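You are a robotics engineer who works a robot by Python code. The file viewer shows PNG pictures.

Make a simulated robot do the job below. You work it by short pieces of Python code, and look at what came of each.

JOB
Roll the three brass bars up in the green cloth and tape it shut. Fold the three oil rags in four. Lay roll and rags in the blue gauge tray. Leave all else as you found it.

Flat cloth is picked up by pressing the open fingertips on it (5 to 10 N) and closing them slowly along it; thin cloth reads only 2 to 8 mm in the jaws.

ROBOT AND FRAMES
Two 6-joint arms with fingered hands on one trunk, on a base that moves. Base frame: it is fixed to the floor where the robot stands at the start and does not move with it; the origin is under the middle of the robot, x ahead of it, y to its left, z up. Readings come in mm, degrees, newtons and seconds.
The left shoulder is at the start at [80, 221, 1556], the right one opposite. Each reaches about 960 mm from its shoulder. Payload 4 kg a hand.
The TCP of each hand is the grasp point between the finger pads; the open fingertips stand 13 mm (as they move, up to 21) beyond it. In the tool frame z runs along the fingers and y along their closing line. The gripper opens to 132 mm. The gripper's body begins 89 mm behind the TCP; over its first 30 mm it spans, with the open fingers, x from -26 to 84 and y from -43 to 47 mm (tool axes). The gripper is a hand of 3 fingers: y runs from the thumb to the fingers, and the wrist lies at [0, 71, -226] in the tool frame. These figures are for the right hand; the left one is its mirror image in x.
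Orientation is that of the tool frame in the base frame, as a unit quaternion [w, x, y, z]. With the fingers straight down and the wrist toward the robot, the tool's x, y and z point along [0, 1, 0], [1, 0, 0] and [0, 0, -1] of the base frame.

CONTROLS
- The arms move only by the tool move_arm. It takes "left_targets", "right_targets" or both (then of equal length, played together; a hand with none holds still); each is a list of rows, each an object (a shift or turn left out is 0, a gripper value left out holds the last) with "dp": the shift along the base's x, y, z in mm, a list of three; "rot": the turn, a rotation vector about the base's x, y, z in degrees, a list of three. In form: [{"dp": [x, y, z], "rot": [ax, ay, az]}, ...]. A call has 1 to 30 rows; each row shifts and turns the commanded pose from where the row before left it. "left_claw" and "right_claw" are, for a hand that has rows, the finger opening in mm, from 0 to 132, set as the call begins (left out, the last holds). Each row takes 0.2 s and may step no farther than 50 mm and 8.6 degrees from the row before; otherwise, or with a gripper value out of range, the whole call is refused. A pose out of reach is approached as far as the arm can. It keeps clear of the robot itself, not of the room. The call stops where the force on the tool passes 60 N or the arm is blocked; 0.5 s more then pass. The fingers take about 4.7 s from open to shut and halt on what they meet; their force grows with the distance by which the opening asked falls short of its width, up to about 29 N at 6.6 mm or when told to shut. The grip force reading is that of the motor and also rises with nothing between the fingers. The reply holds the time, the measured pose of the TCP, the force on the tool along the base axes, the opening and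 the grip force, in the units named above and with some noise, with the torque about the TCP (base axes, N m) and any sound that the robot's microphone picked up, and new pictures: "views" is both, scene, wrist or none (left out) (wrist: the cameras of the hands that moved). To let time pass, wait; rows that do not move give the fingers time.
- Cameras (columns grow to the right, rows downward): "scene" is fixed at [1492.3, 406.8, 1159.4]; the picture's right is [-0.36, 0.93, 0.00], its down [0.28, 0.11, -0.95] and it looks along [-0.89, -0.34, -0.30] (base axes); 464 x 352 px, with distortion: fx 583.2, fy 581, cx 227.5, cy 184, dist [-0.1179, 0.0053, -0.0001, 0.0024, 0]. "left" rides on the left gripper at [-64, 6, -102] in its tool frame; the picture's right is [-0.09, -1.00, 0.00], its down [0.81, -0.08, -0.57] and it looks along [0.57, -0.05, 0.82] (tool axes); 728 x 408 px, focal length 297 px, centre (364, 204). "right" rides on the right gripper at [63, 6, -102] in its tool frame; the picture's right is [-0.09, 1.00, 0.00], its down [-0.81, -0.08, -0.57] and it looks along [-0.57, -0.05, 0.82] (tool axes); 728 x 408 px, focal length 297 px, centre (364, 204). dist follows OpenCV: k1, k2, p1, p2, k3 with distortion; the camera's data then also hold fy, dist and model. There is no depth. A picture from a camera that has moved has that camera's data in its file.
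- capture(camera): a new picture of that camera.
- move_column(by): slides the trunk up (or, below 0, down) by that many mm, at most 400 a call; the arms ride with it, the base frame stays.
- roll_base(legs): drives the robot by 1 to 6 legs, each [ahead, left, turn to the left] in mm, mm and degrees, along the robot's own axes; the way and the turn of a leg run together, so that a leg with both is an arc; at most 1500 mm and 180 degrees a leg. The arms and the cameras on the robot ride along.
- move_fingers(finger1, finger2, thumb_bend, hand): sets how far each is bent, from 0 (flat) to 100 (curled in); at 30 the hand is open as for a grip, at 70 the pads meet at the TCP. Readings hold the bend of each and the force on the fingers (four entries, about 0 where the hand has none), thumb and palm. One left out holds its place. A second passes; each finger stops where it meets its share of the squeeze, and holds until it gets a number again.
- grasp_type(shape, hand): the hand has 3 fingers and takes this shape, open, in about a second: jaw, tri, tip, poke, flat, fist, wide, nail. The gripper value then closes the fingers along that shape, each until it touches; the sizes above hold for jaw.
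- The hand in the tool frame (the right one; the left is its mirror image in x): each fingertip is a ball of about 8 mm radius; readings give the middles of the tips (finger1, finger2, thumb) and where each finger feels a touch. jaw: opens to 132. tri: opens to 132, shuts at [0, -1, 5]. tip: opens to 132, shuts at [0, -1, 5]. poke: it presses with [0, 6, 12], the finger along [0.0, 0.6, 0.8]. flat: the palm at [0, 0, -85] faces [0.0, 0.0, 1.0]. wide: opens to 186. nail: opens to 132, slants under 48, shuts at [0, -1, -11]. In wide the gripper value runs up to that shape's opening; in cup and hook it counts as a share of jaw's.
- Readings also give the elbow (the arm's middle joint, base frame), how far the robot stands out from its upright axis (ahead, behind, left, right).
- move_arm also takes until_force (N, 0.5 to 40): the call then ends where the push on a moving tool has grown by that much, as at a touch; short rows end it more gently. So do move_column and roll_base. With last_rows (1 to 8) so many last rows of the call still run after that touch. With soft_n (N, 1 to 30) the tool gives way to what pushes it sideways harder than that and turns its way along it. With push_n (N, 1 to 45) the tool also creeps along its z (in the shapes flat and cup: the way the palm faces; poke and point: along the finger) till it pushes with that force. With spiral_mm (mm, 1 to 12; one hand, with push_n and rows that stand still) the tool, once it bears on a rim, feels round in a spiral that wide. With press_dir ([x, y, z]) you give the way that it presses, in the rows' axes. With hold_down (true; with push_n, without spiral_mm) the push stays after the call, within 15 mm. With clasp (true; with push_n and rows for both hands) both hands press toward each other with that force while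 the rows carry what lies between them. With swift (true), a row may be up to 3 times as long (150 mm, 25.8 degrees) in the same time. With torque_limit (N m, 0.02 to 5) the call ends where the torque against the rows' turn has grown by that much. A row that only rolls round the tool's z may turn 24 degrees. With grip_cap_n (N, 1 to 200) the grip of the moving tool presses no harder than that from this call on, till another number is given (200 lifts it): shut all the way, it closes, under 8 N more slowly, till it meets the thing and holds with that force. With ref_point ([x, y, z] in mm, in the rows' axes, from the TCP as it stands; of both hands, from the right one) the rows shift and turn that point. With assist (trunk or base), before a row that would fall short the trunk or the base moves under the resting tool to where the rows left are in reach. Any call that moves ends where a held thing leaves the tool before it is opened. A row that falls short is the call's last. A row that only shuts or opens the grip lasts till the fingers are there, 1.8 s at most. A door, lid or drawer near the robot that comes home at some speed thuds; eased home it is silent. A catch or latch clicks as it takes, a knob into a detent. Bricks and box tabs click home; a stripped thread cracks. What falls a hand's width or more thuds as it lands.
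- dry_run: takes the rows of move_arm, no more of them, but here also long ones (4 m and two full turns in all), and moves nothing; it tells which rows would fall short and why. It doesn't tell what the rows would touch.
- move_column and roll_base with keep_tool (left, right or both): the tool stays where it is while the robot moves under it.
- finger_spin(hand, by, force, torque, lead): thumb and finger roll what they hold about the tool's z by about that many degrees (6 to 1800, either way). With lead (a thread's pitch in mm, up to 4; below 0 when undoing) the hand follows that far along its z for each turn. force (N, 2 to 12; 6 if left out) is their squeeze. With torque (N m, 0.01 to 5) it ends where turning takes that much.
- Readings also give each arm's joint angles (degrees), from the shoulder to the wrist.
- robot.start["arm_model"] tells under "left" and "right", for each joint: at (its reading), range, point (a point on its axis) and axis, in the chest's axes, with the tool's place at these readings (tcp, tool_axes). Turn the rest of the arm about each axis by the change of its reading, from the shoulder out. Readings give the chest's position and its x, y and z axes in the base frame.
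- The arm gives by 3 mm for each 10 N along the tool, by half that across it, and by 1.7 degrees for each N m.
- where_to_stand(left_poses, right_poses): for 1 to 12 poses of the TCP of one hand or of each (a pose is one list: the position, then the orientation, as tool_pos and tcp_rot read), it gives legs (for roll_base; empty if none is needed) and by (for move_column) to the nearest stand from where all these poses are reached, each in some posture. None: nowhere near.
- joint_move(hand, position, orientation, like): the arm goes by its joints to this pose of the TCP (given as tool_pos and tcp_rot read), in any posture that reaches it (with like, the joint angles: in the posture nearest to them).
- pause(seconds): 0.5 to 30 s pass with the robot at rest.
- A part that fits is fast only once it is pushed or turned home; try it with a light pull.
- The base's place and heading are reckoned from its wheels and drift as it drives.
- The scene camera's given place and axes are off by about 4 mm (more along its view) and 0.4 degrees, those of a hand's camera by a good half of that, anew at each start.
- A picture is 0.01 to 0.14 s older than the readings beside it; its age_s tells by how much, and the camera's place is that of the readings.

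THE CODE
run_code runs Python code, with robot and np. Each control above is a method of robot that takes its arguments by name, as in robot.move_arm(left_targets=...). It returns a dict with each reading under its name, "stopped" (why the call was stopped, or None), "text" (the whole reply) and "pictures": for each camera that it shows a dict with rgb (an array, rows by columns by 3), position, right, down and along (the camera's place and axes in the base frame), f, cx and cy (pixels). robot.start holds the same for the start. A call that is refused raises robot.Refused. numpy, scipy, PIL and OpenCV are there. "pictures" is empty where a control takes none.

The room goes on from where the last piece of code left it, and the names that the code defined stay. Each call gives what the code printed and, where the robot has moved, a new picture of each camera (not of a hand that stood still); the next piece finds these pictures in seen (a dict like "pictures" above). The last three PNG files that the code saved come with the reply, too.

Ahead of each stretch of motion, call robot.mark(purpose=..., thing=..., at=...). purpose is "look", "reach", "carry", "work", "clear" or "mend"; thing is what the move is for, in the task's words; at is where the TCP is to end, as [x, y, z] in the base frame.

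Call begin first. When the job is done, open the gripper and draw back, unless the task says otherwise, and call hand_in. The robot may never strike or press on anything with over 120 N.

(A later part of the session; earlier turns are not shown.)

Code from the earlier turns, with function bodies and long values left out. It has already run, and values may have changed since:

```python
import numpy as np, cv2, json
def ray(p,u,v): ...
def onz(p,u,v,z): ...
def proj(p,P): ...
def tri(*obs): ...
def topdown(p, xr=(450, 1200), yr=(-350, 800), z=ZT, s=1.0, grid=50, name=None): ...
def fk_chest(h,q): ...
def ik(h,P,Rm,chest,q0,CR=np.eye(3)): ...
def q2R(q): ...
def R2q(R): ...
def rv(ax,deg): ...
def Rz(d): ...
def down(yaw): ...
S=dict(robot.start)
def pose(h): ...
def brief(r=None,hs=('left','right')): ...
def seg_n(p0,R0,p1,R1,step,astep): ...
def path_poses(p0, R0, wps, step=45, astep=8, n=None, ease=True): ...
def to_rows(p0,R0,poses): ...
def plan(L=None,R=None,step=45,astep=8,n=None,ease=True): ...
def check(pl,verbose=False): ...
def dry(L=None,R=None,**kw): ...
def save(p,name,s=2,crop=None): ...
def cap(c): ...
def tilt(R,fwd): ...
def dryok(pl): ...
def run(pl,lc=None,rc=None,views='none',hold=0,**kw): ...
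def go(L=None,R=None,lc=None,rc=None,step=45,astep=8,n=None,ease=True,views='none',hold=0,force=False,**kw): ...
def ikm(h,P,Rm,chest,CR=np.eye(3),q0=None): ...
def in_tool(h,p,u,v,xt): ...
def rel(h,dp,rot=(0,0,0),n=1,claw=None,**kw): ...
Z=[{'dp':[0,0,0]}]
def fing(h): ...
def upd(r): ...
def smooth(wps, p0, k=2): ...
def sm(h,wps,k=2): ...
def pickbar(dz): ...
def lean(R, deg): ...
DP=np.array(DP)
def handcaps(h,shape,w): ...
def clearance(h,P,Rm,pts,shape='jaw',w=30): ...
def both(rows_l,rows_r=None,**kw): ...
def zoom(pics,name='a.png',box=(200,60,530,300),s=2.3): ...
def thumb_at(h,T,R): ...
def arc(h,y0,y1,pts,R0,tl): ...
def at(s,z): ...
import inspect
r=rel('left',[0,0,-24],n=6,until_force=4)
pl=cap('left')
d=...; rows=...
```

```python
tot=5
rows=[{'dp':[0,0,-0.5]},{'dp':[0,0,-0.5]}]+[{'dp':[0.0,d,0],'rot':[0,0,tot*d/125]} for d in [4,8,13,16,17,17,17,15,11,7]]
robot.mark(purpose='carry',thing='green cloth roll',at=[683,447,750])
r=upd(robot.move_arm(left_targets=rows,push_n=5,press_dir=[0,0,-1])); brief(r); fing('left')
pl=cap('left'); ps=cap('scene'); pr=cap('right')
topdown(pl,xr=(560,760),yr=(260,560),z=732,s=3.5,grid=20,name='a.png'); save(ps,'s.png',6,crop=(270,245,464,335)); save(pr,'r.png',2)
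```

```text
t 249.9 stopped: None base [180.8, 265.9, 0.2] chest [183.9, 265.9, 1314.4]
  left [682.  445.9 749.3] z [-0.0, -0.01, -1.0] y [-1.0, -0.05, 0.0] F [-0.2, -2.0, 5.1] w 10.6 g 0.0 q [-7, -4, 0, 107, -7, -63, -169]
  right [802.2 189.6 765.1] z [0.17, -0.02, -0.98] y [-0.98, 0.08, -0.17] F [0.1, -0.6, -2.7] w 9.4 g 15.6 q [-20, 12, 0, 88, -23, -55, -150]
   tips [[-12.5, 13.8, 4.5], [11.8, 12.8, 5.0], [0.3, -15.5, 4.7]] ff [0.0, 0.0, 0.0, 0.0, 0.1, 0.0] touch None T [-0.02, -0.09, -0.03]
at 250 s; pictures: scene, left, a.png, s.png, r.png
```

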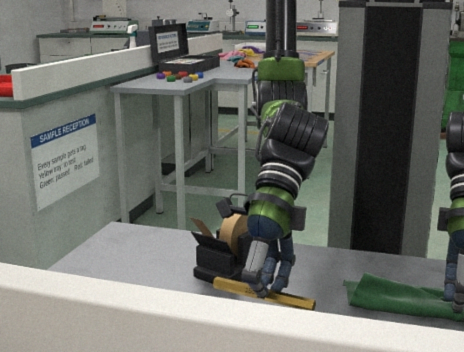

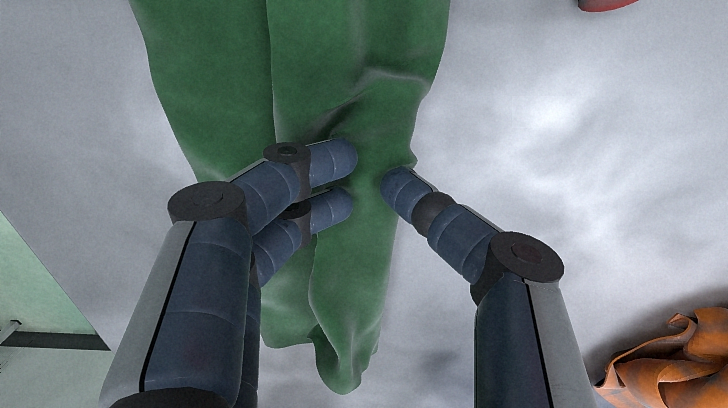

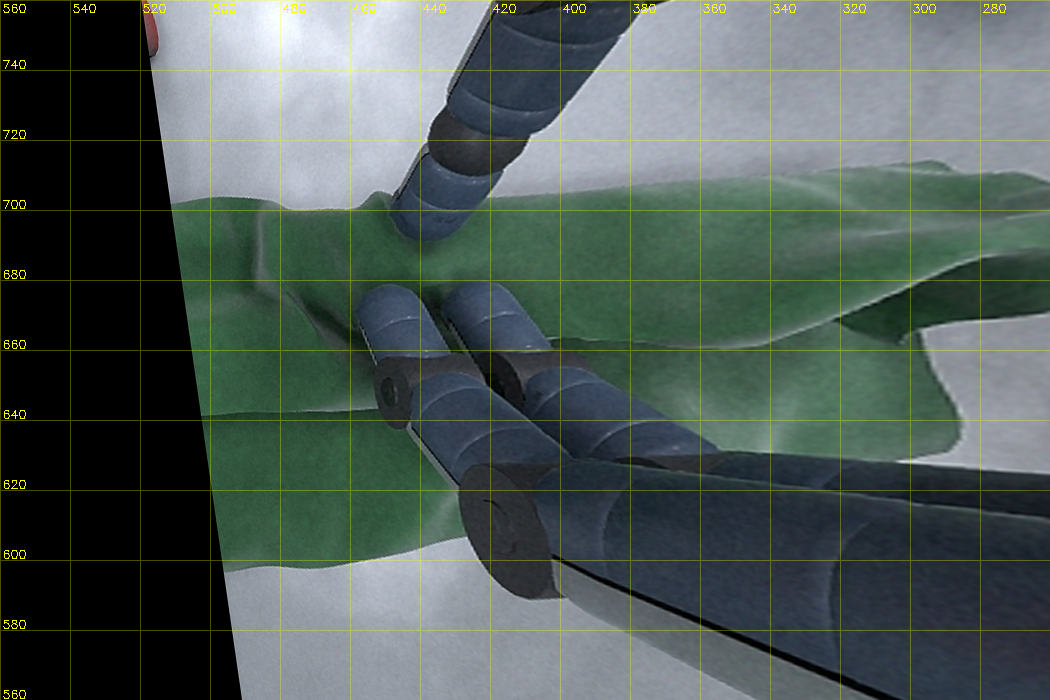

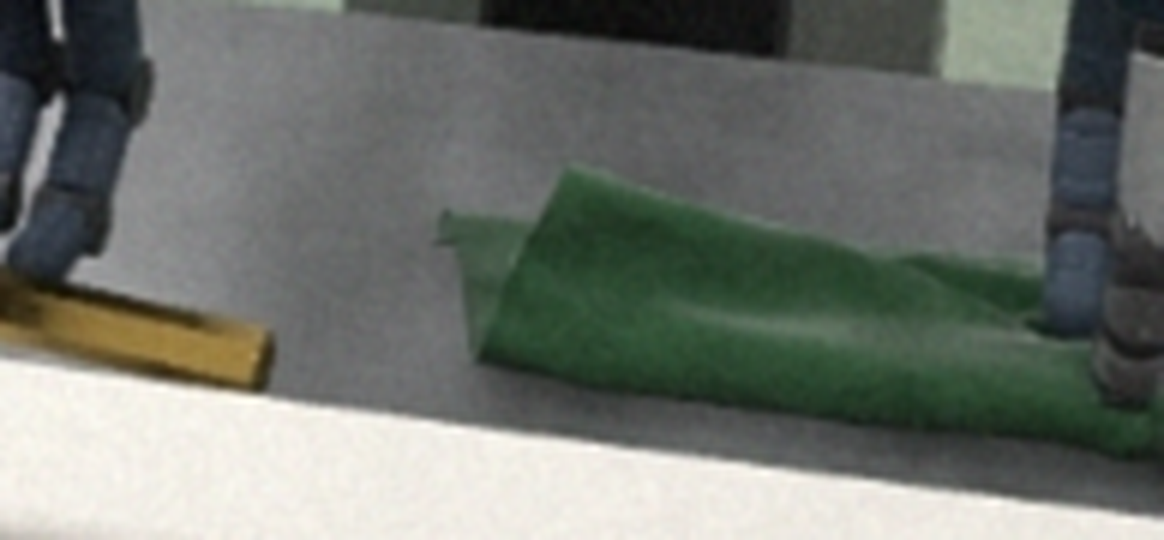

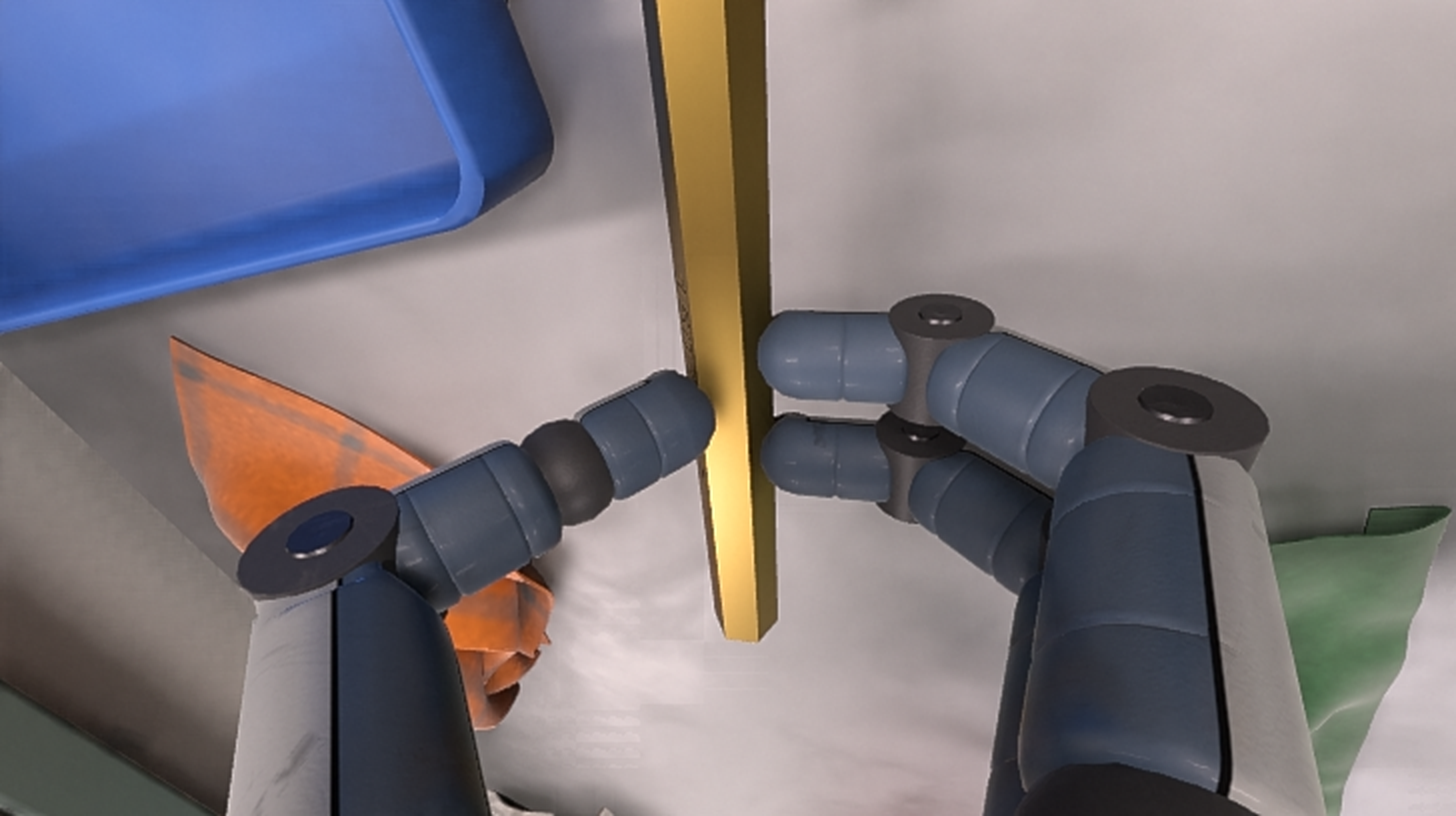

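```python
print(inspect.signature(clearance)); DPa=np.array(DP); 
m=DPa[:,2]<760
for x0 in (660,680,700,720): 
    s=m&(abs(DPa[:,0]-x0)<10); print(x0, DPa[s,1].max() if s.any() else None)
Rt=lean(down(183),10); Pt=np.array([690,205,748.])
print(clearance('right',Pt,Rt,DP,'nail',10), clearance('right',Pt+[0,0,-18],Rt,DP,'nail',10), clearance('right',np.array([740,200,760.]),Rt,DP,'nail',10))
print(onz(ps,270+480/6,245+358/6,722).round(0), onz(ps,270+440/6,245+240/6,721).round(0))
print(tri((ps,270+570/6,245+168/6),(pl,343,392)))
```

```text
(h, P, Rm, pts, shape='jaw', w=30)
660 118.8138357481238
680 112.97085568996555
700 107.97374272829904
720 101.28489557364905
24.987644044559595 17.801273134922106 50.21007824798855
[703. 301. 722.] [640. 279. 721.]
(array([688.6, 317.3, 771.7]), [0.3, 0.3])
at 250 s; pictures: none, as the robot has not moved
```

```python
robot.mark(purpose='carry',thing='brass bar',at=[690,207,750])
p,R=pose('right')
r=go(R=sm('right',[(np.array([745,200,762.]),lean(down(180),10)),(np.array([690,205,750.]),Rt)]),step=22); brief(r); fing('right')
pl=cap('left'); ps=cap('scene'); pr=cap('right')
save(ps,'s.png',6,crop=(270,245,464,335)); save(pr,'r.png',5,crop=(280,220,480,380))
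```

```text
>> ['right_touch: [[15.9, 9.2, -5.3], [-7.7, 8.6, -5.0], [0.1, -6.0, -9.6]]']
t 252.3 stopped: None base [180.8, 265.9, 0.2] chest [183.2, 265.9, 1314.4]
  left [681.4 446.3 749. ] z [-0.0, -0.0, -1.0] y [-1.0, -0.05, 0.0] F [-1.2, -0.9, 4.7] w 9.5 g 2.7 q [-7, -4, 0, 107, -7, -63, -169]
  right [689.8 205.3 750.6] z [0.17, 0.01, -0.98] y [-0.98, -0.05, -0.17] F [0.7, -0.4, -2.0] w 9.2 g 15.3 q [-26, -4, 0, 104, -21, -54, -152]
   tips [[11.8, 13.6, -12.4], [-11.9, 13.6, -11.2], [1.0, -11.5, -12.5]] ff [4.9, 8.9, 0.0, 0.0, 11.9, 0.0] touch [[15.9, 9.2, -5.3], [-7.7, 8.6, -5.0], [0.1, -6.0, -9.6]] T [0.07, 0.1, -0.01]
at 252 s; pictures: scene, right, s.png, r.png
```

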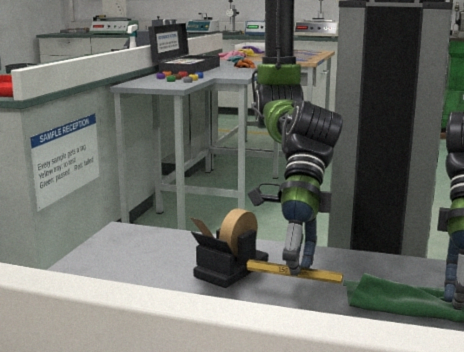

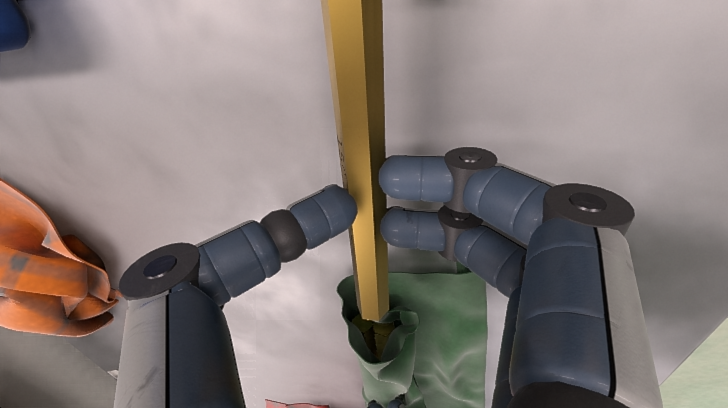

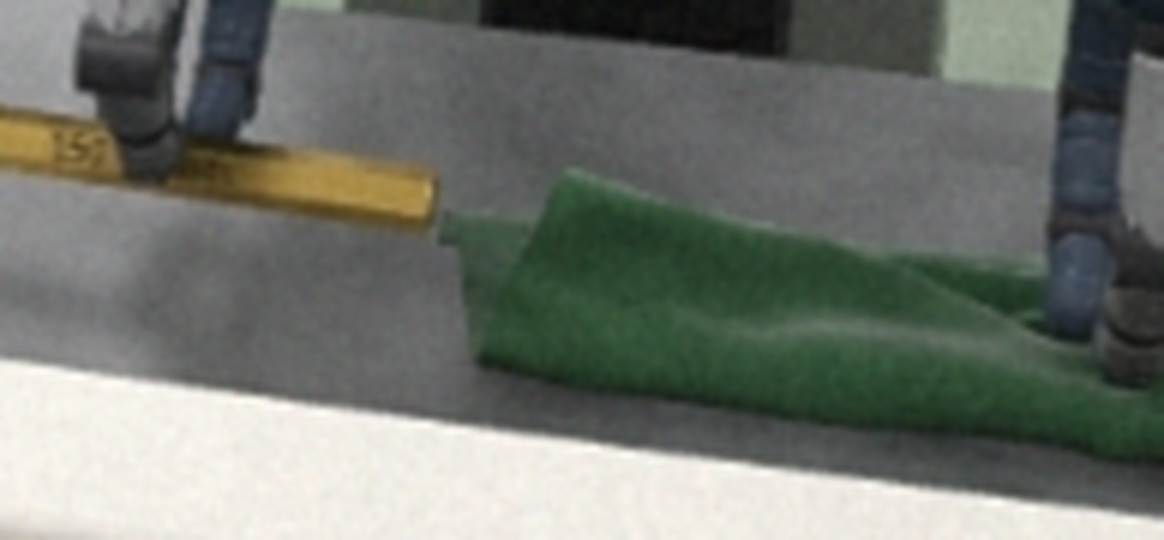

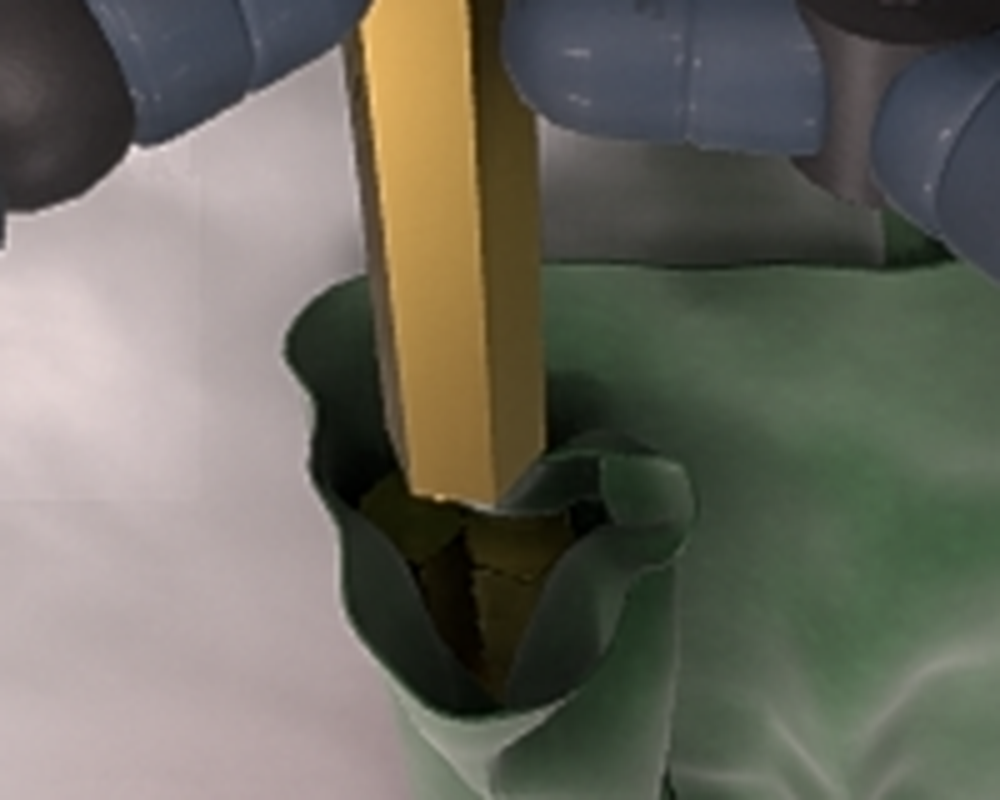

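```python
def stack(cam,n=6):
    P=[cap(cam) for _ in range(n)]; q=dict(P[-1]); q['rgb']=np.mean([x['rgb'].astype(float) for x in P],0).round().astype(np.uint8); return q
def gam(p,g=0.55):
    q=dict(p); q['rgb']=(255*(p['rgb']/255.)**g).astype(np.uint8); return q
pr=stack('right',4); print(S['clock'])
save(gam(pr),'r.png',9,crop=(320,260,440,390))
for nm,(u,v),z in [('bar far',(362,324),729),('bar near',(383,328),729),('far corner',(337,289),723),('lip low',(395,310),735),('lip tip',(381,321),742),('arch',(376,363),771),('hem',(470,272),724)]:
    print(nm,onz(pr,u,v,z).round(0))
print('arch',tri((ps,270+570/6,245+168/6),(pr,376,363)))
print('tip',tri((ps,270+432/6,245+178/6),(pr,371,320)))
```

```text
252.3
bar far [701. 339. 729.]
bar near [685. 341. 729.]
far corner [718. 310. 723.]
lip low [677. 308. 735.]
lip tip [685. 312. 742.]
arch [684. 307. 771.]
hem [634. 278. 724.]
arch (array([684. , 316.2, 767.7]), [1.4, 1.4])
tip (array([687.2, 282.7, 761.4]), [0.7, 0.7])
at 252 s; pictures: r.png
```

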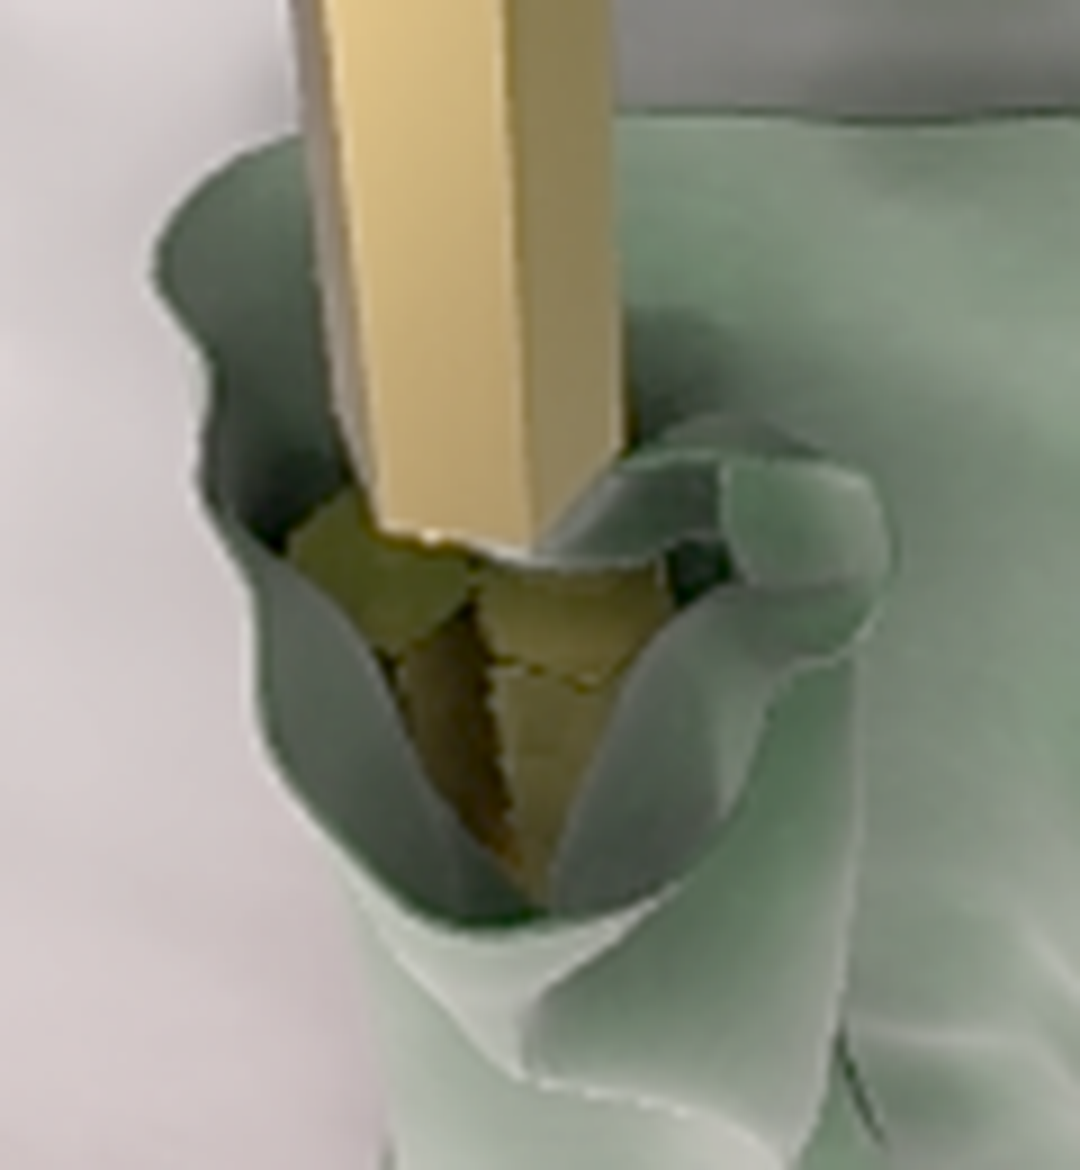

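```python
edge=np.array([(480,358),(497,315),(520,268),(545,215),(570,168)])/6+[270,245]
ed=np.vstack([np.linspace(edge[i],edge[i+1],30) for i in range(4)])
for uv in [(337.5,290),(343,302),(342,313),(348,325),(349,341),(357,353),(370,363)]:
    zs=np.arange(720,780,0.5); Pp=np.array([onz(pr,*uv,z) for z in zs]); q=proj(ps,Pp)
    d=np.min(np.linalg.norm(q[:,None]-ed[None],axis=2),1); i=d.argmin(); print(uv,Pp[i].round(0),d[i].round(2))
for uv in [(380,364),(392,356),(402,345),(412,333),(419,322),(412,312),(395,310),(380,321)]:
    print(uv,[onz(pr,*uv,z).round(0).tolist() for z in (735,750,765)])
```

```text
(337.5, 290) [716. 302. 730.] 0.2
(343, 302) [710. 305. 736.] 0.21
(342, 313) [710. 306. 744.] 0.24
(348, 325) [704. 309. 750.] 0.1
(349, 341) [702. 312. 758.] 0.15
(357, 353) [696. 314. 764.] 0.17
(370, 363) [688. 316. 767.] 0.2
(380, 364) [[687.0, 382.0, 735.0], [685.0, 351.0, 750.0], [682.0, 319.0, 765.0]]
(392, 356) [[678.0, 367.0, 735.0], [677.0, 338.0, 750.0], [676.0, 308.0, 765.0]]
(402, 345) [[671.0, 349.0, 735.0], [671.0, 322.0, 750.0], [670.0, 295.0, 765.0]]
(412, 333) [[664.0, 332.0, 735.0], [665.0, 307.0, 750.0], [666.0, 282.0, 765.0]]
(419, 322) [[661.0, 318.0, 735.0], [662.0, 295.0, 750.0], [663.0, 272.0, 765.0]]
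(412, 312) [[666.0, 308.0, 735.0], [666.0, 287.0, 750.0], [667.0, 265.0, 765.0]]
(395, 310) [[677.0, 308.0, 735.0], [676.0, 287.0, 750.0], [675.0, 265.0, 765.0]]
(380, 321) [[686.0, 323.0, 735.0], [684.0, 299.0, 750.0], [682.0, 276.0, 765.0]]
at 252 s; pictures: none, as the robot has not moved
```

```python
robot.mark(purpose='carry',thing='brass bar',at=[694,280,743])
Ri=lean(down(184),10)
r=go(R=sm('right',[(np.array([696,212,744.5]),Ri),(np.array([696,240,744.]),Ri),(np.array([694.5,278,743.5]),Ri)]),step=10); brief(r); fing('right')
ps=cap('scene'); pr=cap('right'); pl=cap('left')
save(ps,'s.png',6,crop=(270,245,464,335)); save(gam(pr,0.7),'r.png',4,crop=(250,170,500,408))
```

```text
>> ['left_touch: [-, -, [4.9, -11.2, 14.3]]', 'right_touch: [[14.3, 8.9, -5.0], [-7.0, 8.3, -5.0], [0.2, -6.5, -9.7]]']
t 254.8 stopped: None base [180.8, 265.9, 0.2] chest [183.4, 266.2, 1314.4]
  left [681.8 446.5 749.1] z [-0.0, -0.0, -1.0] y [-1.0, -0.05, 0.0] F [-0.5, -0.7, 4.4] w 7.0 g 0.7 q [-7, -4, 0, 107, -7, -63, -169]
  right [694.3 278.4 743.3] z [0.17, 0.01, -0.99] y [-0.98, -0.06, -0.17] F [-0.2, -0.5, -2.4] w 9.2 g 15.6 q [-35, 2, 0, 97, -28, -56, -142]
   tips [[11.8, 13.6, -12.4], [-11.9, 13.6, -11.2], [1.0, -11.5, -12.5]] ff [4.9, 8.8, 0.1, 0.1, 11.9, 0.0] touch [[14.3, 8.9, -5.0], [-7.0, 8.3, -5.0], [0.2, -6.5, -9.7]] T [0.07, -0.07, 0.01]
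at 255 s; pictures: scene, right, s.png, r.png
```

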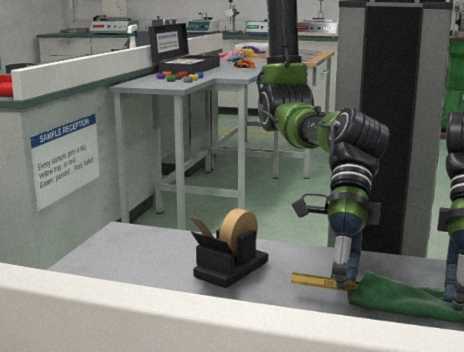

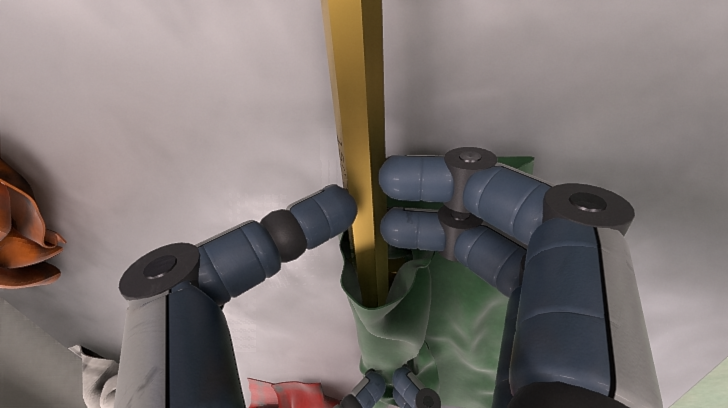

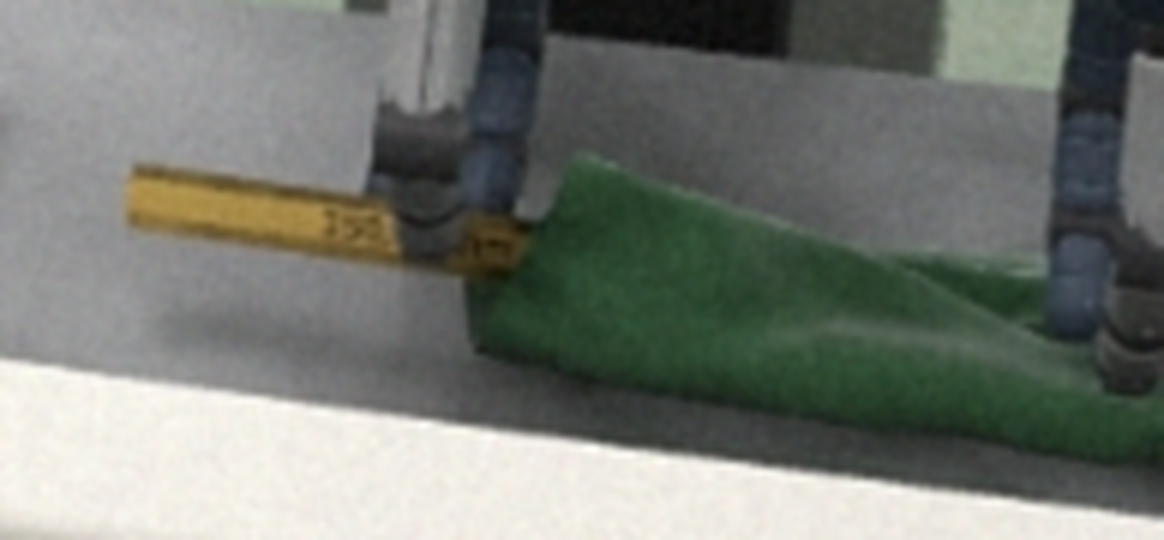

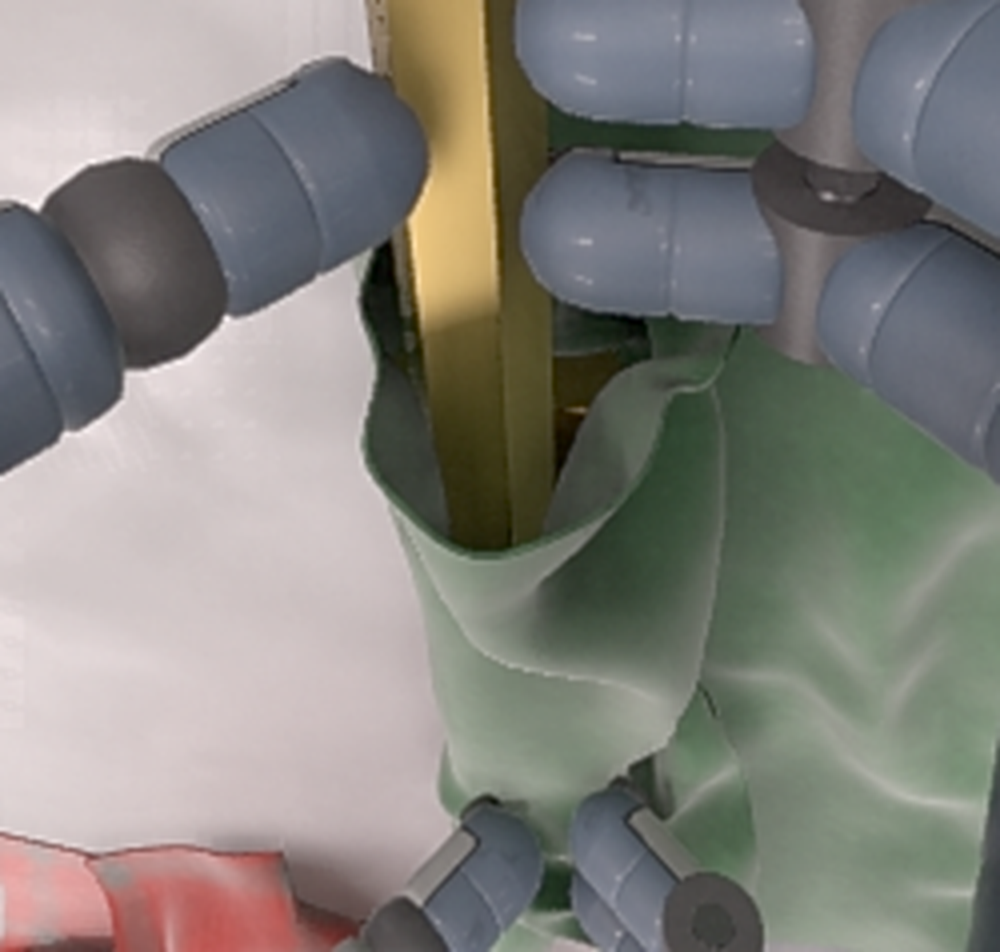

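```python
robot.mark(purpose='carry',thing='brass bar',at=[694,288,732])
Rj=rv([1,0,0],7)@Ri
r=go(R=[(np.array([694,288,732.5]),Rj)],step=4,astep=1.5,n=6,hold=1); brief(r,['right']); fing('right')
r=rel('right',[0,0,0],n=1,claw=26); brief(r,['right'])
ps=cap('scene'); pr=cap('right')
save(ps,'s.png',6,crop=(270,245,464,335)); save(gam(pr,0.7),'r.png',2)
```

```text
>> ['left_touch: [-, -, [5.3, -11.3, 14.1]]', 'right_touch: [[16.2, 8.3, -4.5], [-8.6, 7.4, -4.6], [-0.4, -5.9, -10.0]]']
t 256.5 stopped: None base [180.8, 265.9, 0.2] chest [183.4, 266.2, 1314.4]
  right [694.2 287.7 732.7] z [0.18, 0.13, -0.98] y [-0.98, -0.05, -0.18] F [-0.6, 0.0, -1.7] w 9.2 g 15.6 q [-33, 0, 0, 96, -24, -50, -140]
   tips [[11.8, 13.6, -12.4], [-12.3, 13.5, -11.5], [-0.1, -12.4, -12.2]] ff [4.6, 9.1, 0.0, 0.0, 12.1, 0.0] touch [[16.2, 8.3, -4.5], [-8.6, 7.4, -4.6], [-0.4, -5.9, -10.0]] T [0.01, -0.13, -0.05]
  >> ['left_mean force: [-0.37, -0.93, 4.46]', 'right_mean force: [-0.48, 0.04, -0.49]']
t 257.8 stopped: None base [180.8, 265.9, 0.2] chest [183.1, 266.1, 1314.4]
  right [693.7 287.2 732. ] z [0.18, 0.12, -0.98] y [-0.98, -0.05, -0.18] F [-0.4, 0.2, 0.0] w 25.6 g 0.0 q [-33, 0, 0, 96, -24, -50, -140]
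at 258 s; pictures: scene, right, s.png, r.png
```

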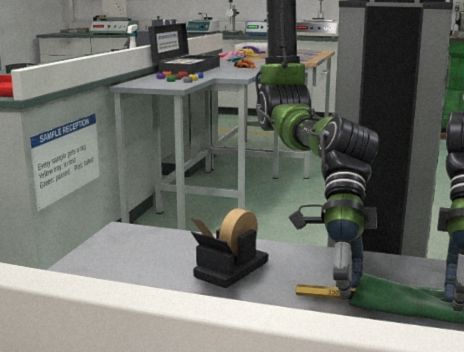

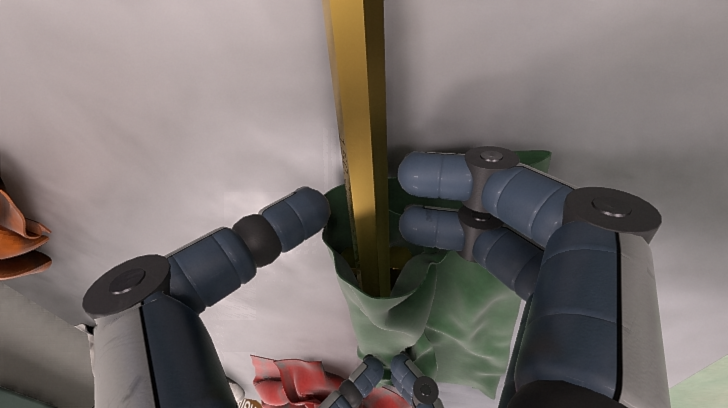

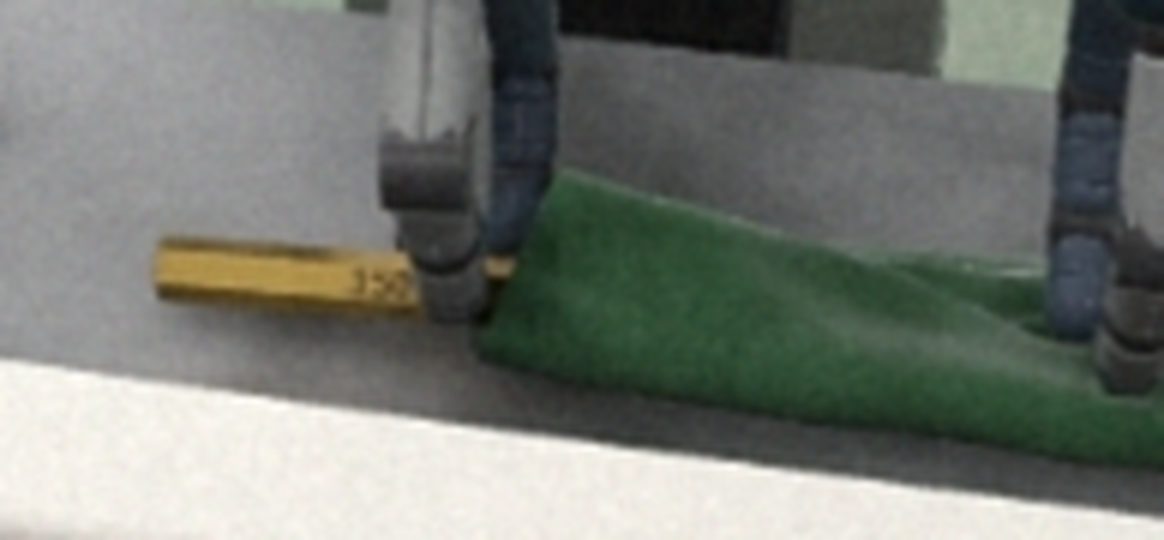

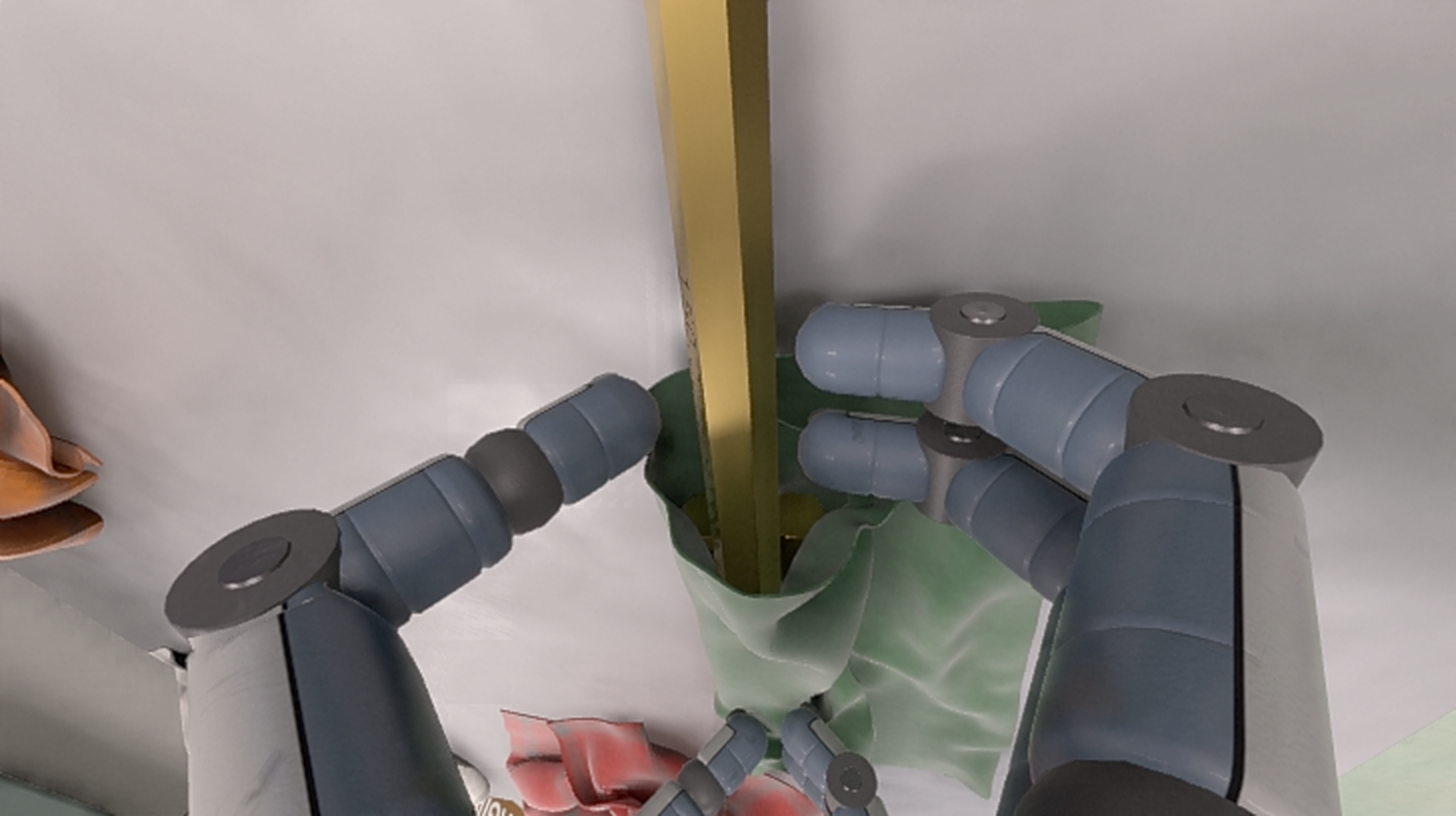

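```python
E=onz(ps,270+158/6,245+268/6,728); print('end',E.round(1))
p,R=pose('right')
robot.mark(purpose='reach',thing='brass bar',at=[698,233,721])
Rk=rv([1,0,0],4)@Ri
r=go(R=[(np.array([698,233,723.]),Rk)],step=14); brief(r,['right'])
r=upd(robot.move_arm(right_targets=[{'dp':[0,0,-1]}]*3,push_n=4,press_dir=[0,0,-1])); brief(r,['right'])
r=upd(robot.move_arm(right_targets=Z*6,right_claw=0,grip_cap_n=14,push_n=3,press_dir=[0,0,-1])); brief(r,['right']); fing('right')
pr=cap('right'); save(gam(pr,0.7),'r.png',2)
```

```text
end [695.2 215.2 728. ]
t 259.5 stopped: None base [180.8, 265.9, 0.2] chest [183.1, 266.0, 1314.4]
  right [698.1 233.  723.7] z [0.17, 0.09, -0.98] y [-0.98, -0.06, -0.18] F [-0.3, -0.1, -0.2] w 25.6 g 0.1 q [-27, -2, 0, 98, -19, -48, -149]
t 260.2 stopped: None base [180.8, 265.9, 0.2] chest [182.2, 266.1, 1314.5]
  right [698.2 232.9 720.7] z [0.17, 0.08, -0.98] y [-0.98, -0.06, -0.18] F [-2.2, -0.4, 5.9] w 25.9 g 0.0 q [-27, -2, 0, 97, -20, -48, -149]
t 263.2 stopped: None base [180.9, 265.9, 0.2] chest [182.8, 266.1, 1314.4]
  right [698.1 233.  719.7] z [0.17, 0.08, -0.98] y [-0.98, -0.06, -0.18] F [-0.1, 0.6, 3.4] w 12.6 g 14.1 q [-27, -2, 0, 97, -20, -48, -149]
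   tips [[11.4, 13.6, -12.7], [-12.5, 13.9, -11.1], [0.5, -14.4, -13.0]] ff [8.7, 5.7, 0.0, 0.1, 12.0, 0.0] touch [[12.2, 9.1, -9.5], [-11.7, 8.8, -10.9], [0.4, -8.2, -10.3]] T [-0.04, -0.04, -0.06]
at 263 s; pictures: scene, right, r.png
```

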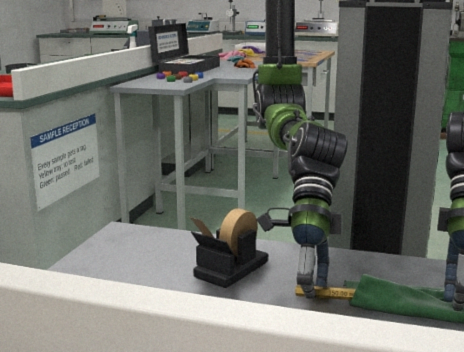

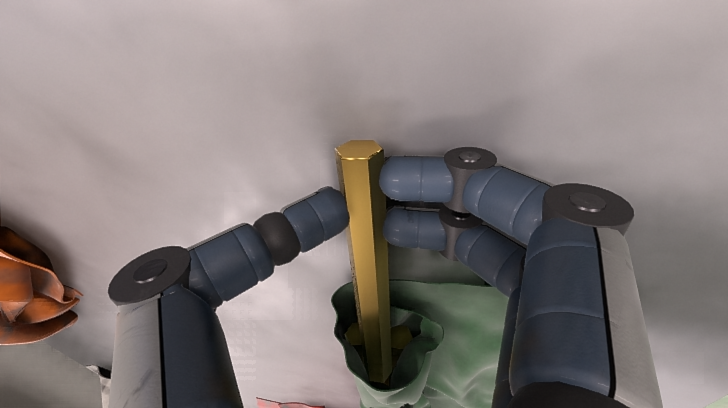

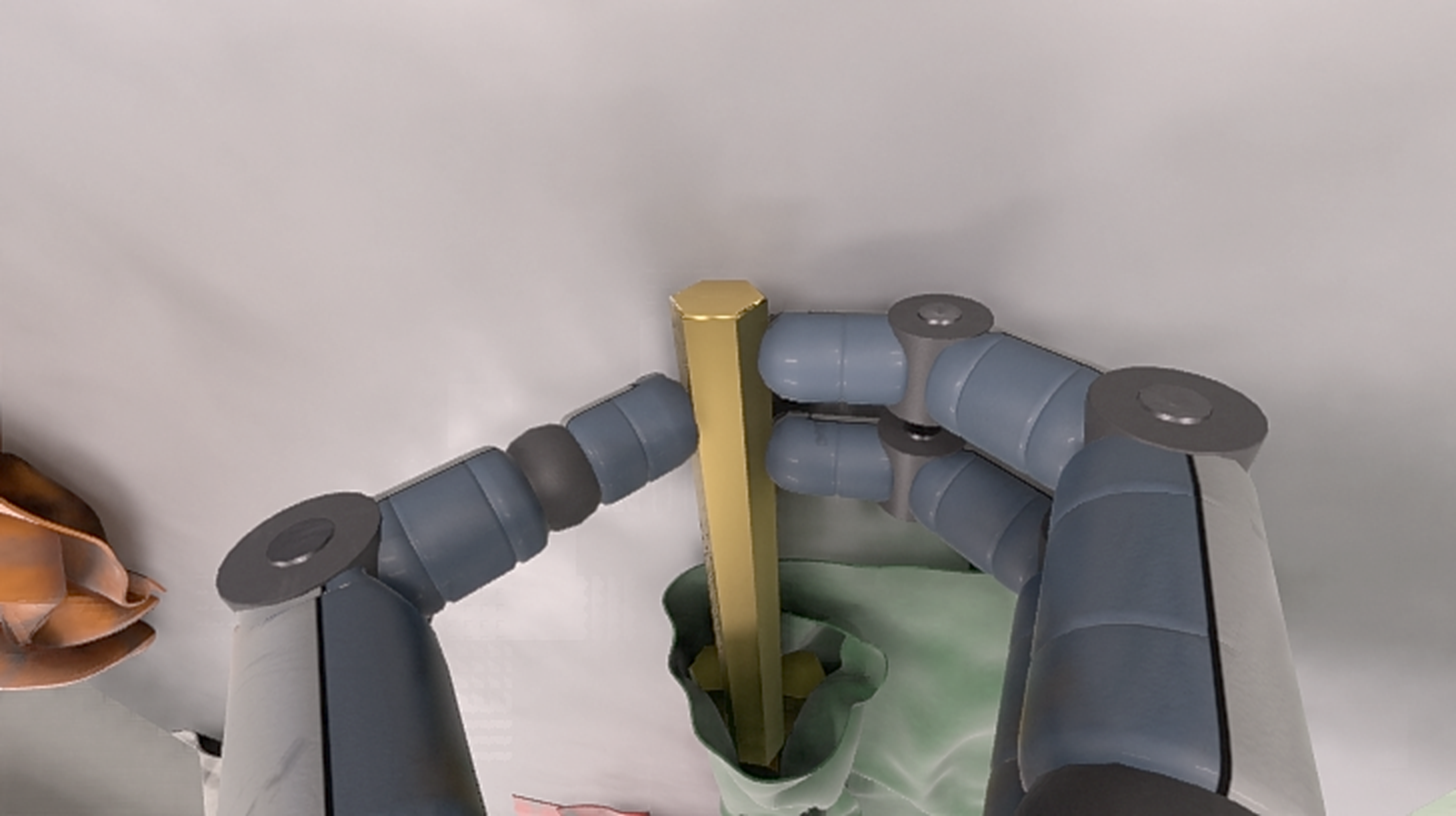

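```python
robot.mark(purpose='work',thing='brass bar into the green cloth',at=[694.5,293,735])
Rl2=rv([1,0,0],-2.5)@Ri
r=go(R=sm('right',[(np.array([698,237,728.]),rv([1,0,0],1)@Ri),(np.array([697.5,246,734.5]),Rl2),(np.array([696,270,734.5]),Rl2),(np.array([694.5,293,734.5]),Rl2)]),step=7,until_force=5); brief(r); fing('right')
ps=cap('scene'); pr=cap('right'); pl=cap('left')
save(ps,'s.png',6,crop=(270,245,464,335)); save(gam(pr,0.7),'r.png',2); save(gam(pl,0.7),'l.png',2)
```

```text
>> ['right_touch: [[11.8, 7.1, -11.3], [-10.4, 7.1, -12.4], [0.1, -7.9, -10.6]]']
t 266.5 stopped: None base [180.9, 265.9, 0.2] chest [183.4, 266.2, 1314.5]
  left [681.9 446.5 749.2] z [-0.0, -0.0, -1.0] y [-1.0, -0.05, 0.0] F [-0.2, -0.7, 4.6] w 7.0 g 0.5 q [-7, -4, 0, 107, -7, -63, -169]
  right [695.3 292.9 733.5] z [0.18, -0.02, -0.98] y [-0.98, -0.07, -0.18] F [0.2, -1.5, -1.2] w 11.3 g 13.8 q [-38, 4, 0, 92, -32, -57, -139]
   tips [[11.4, 13.6, -12.7], [-12.3, 12.7, -11.2], [-0.6, -13.9, -12.2]] ff [5.4, 6.9, 0.0, 0.0, 11.3, 0.1] touch [[11.8, 7.1, -11.3], [-10.4, 7.1, -12.4], [0.1, -7.9, -10.6]] T [0.01, 0.0, 0.0]
at 266 s; pictures: scene, right, s.png, r.png, l.png
```

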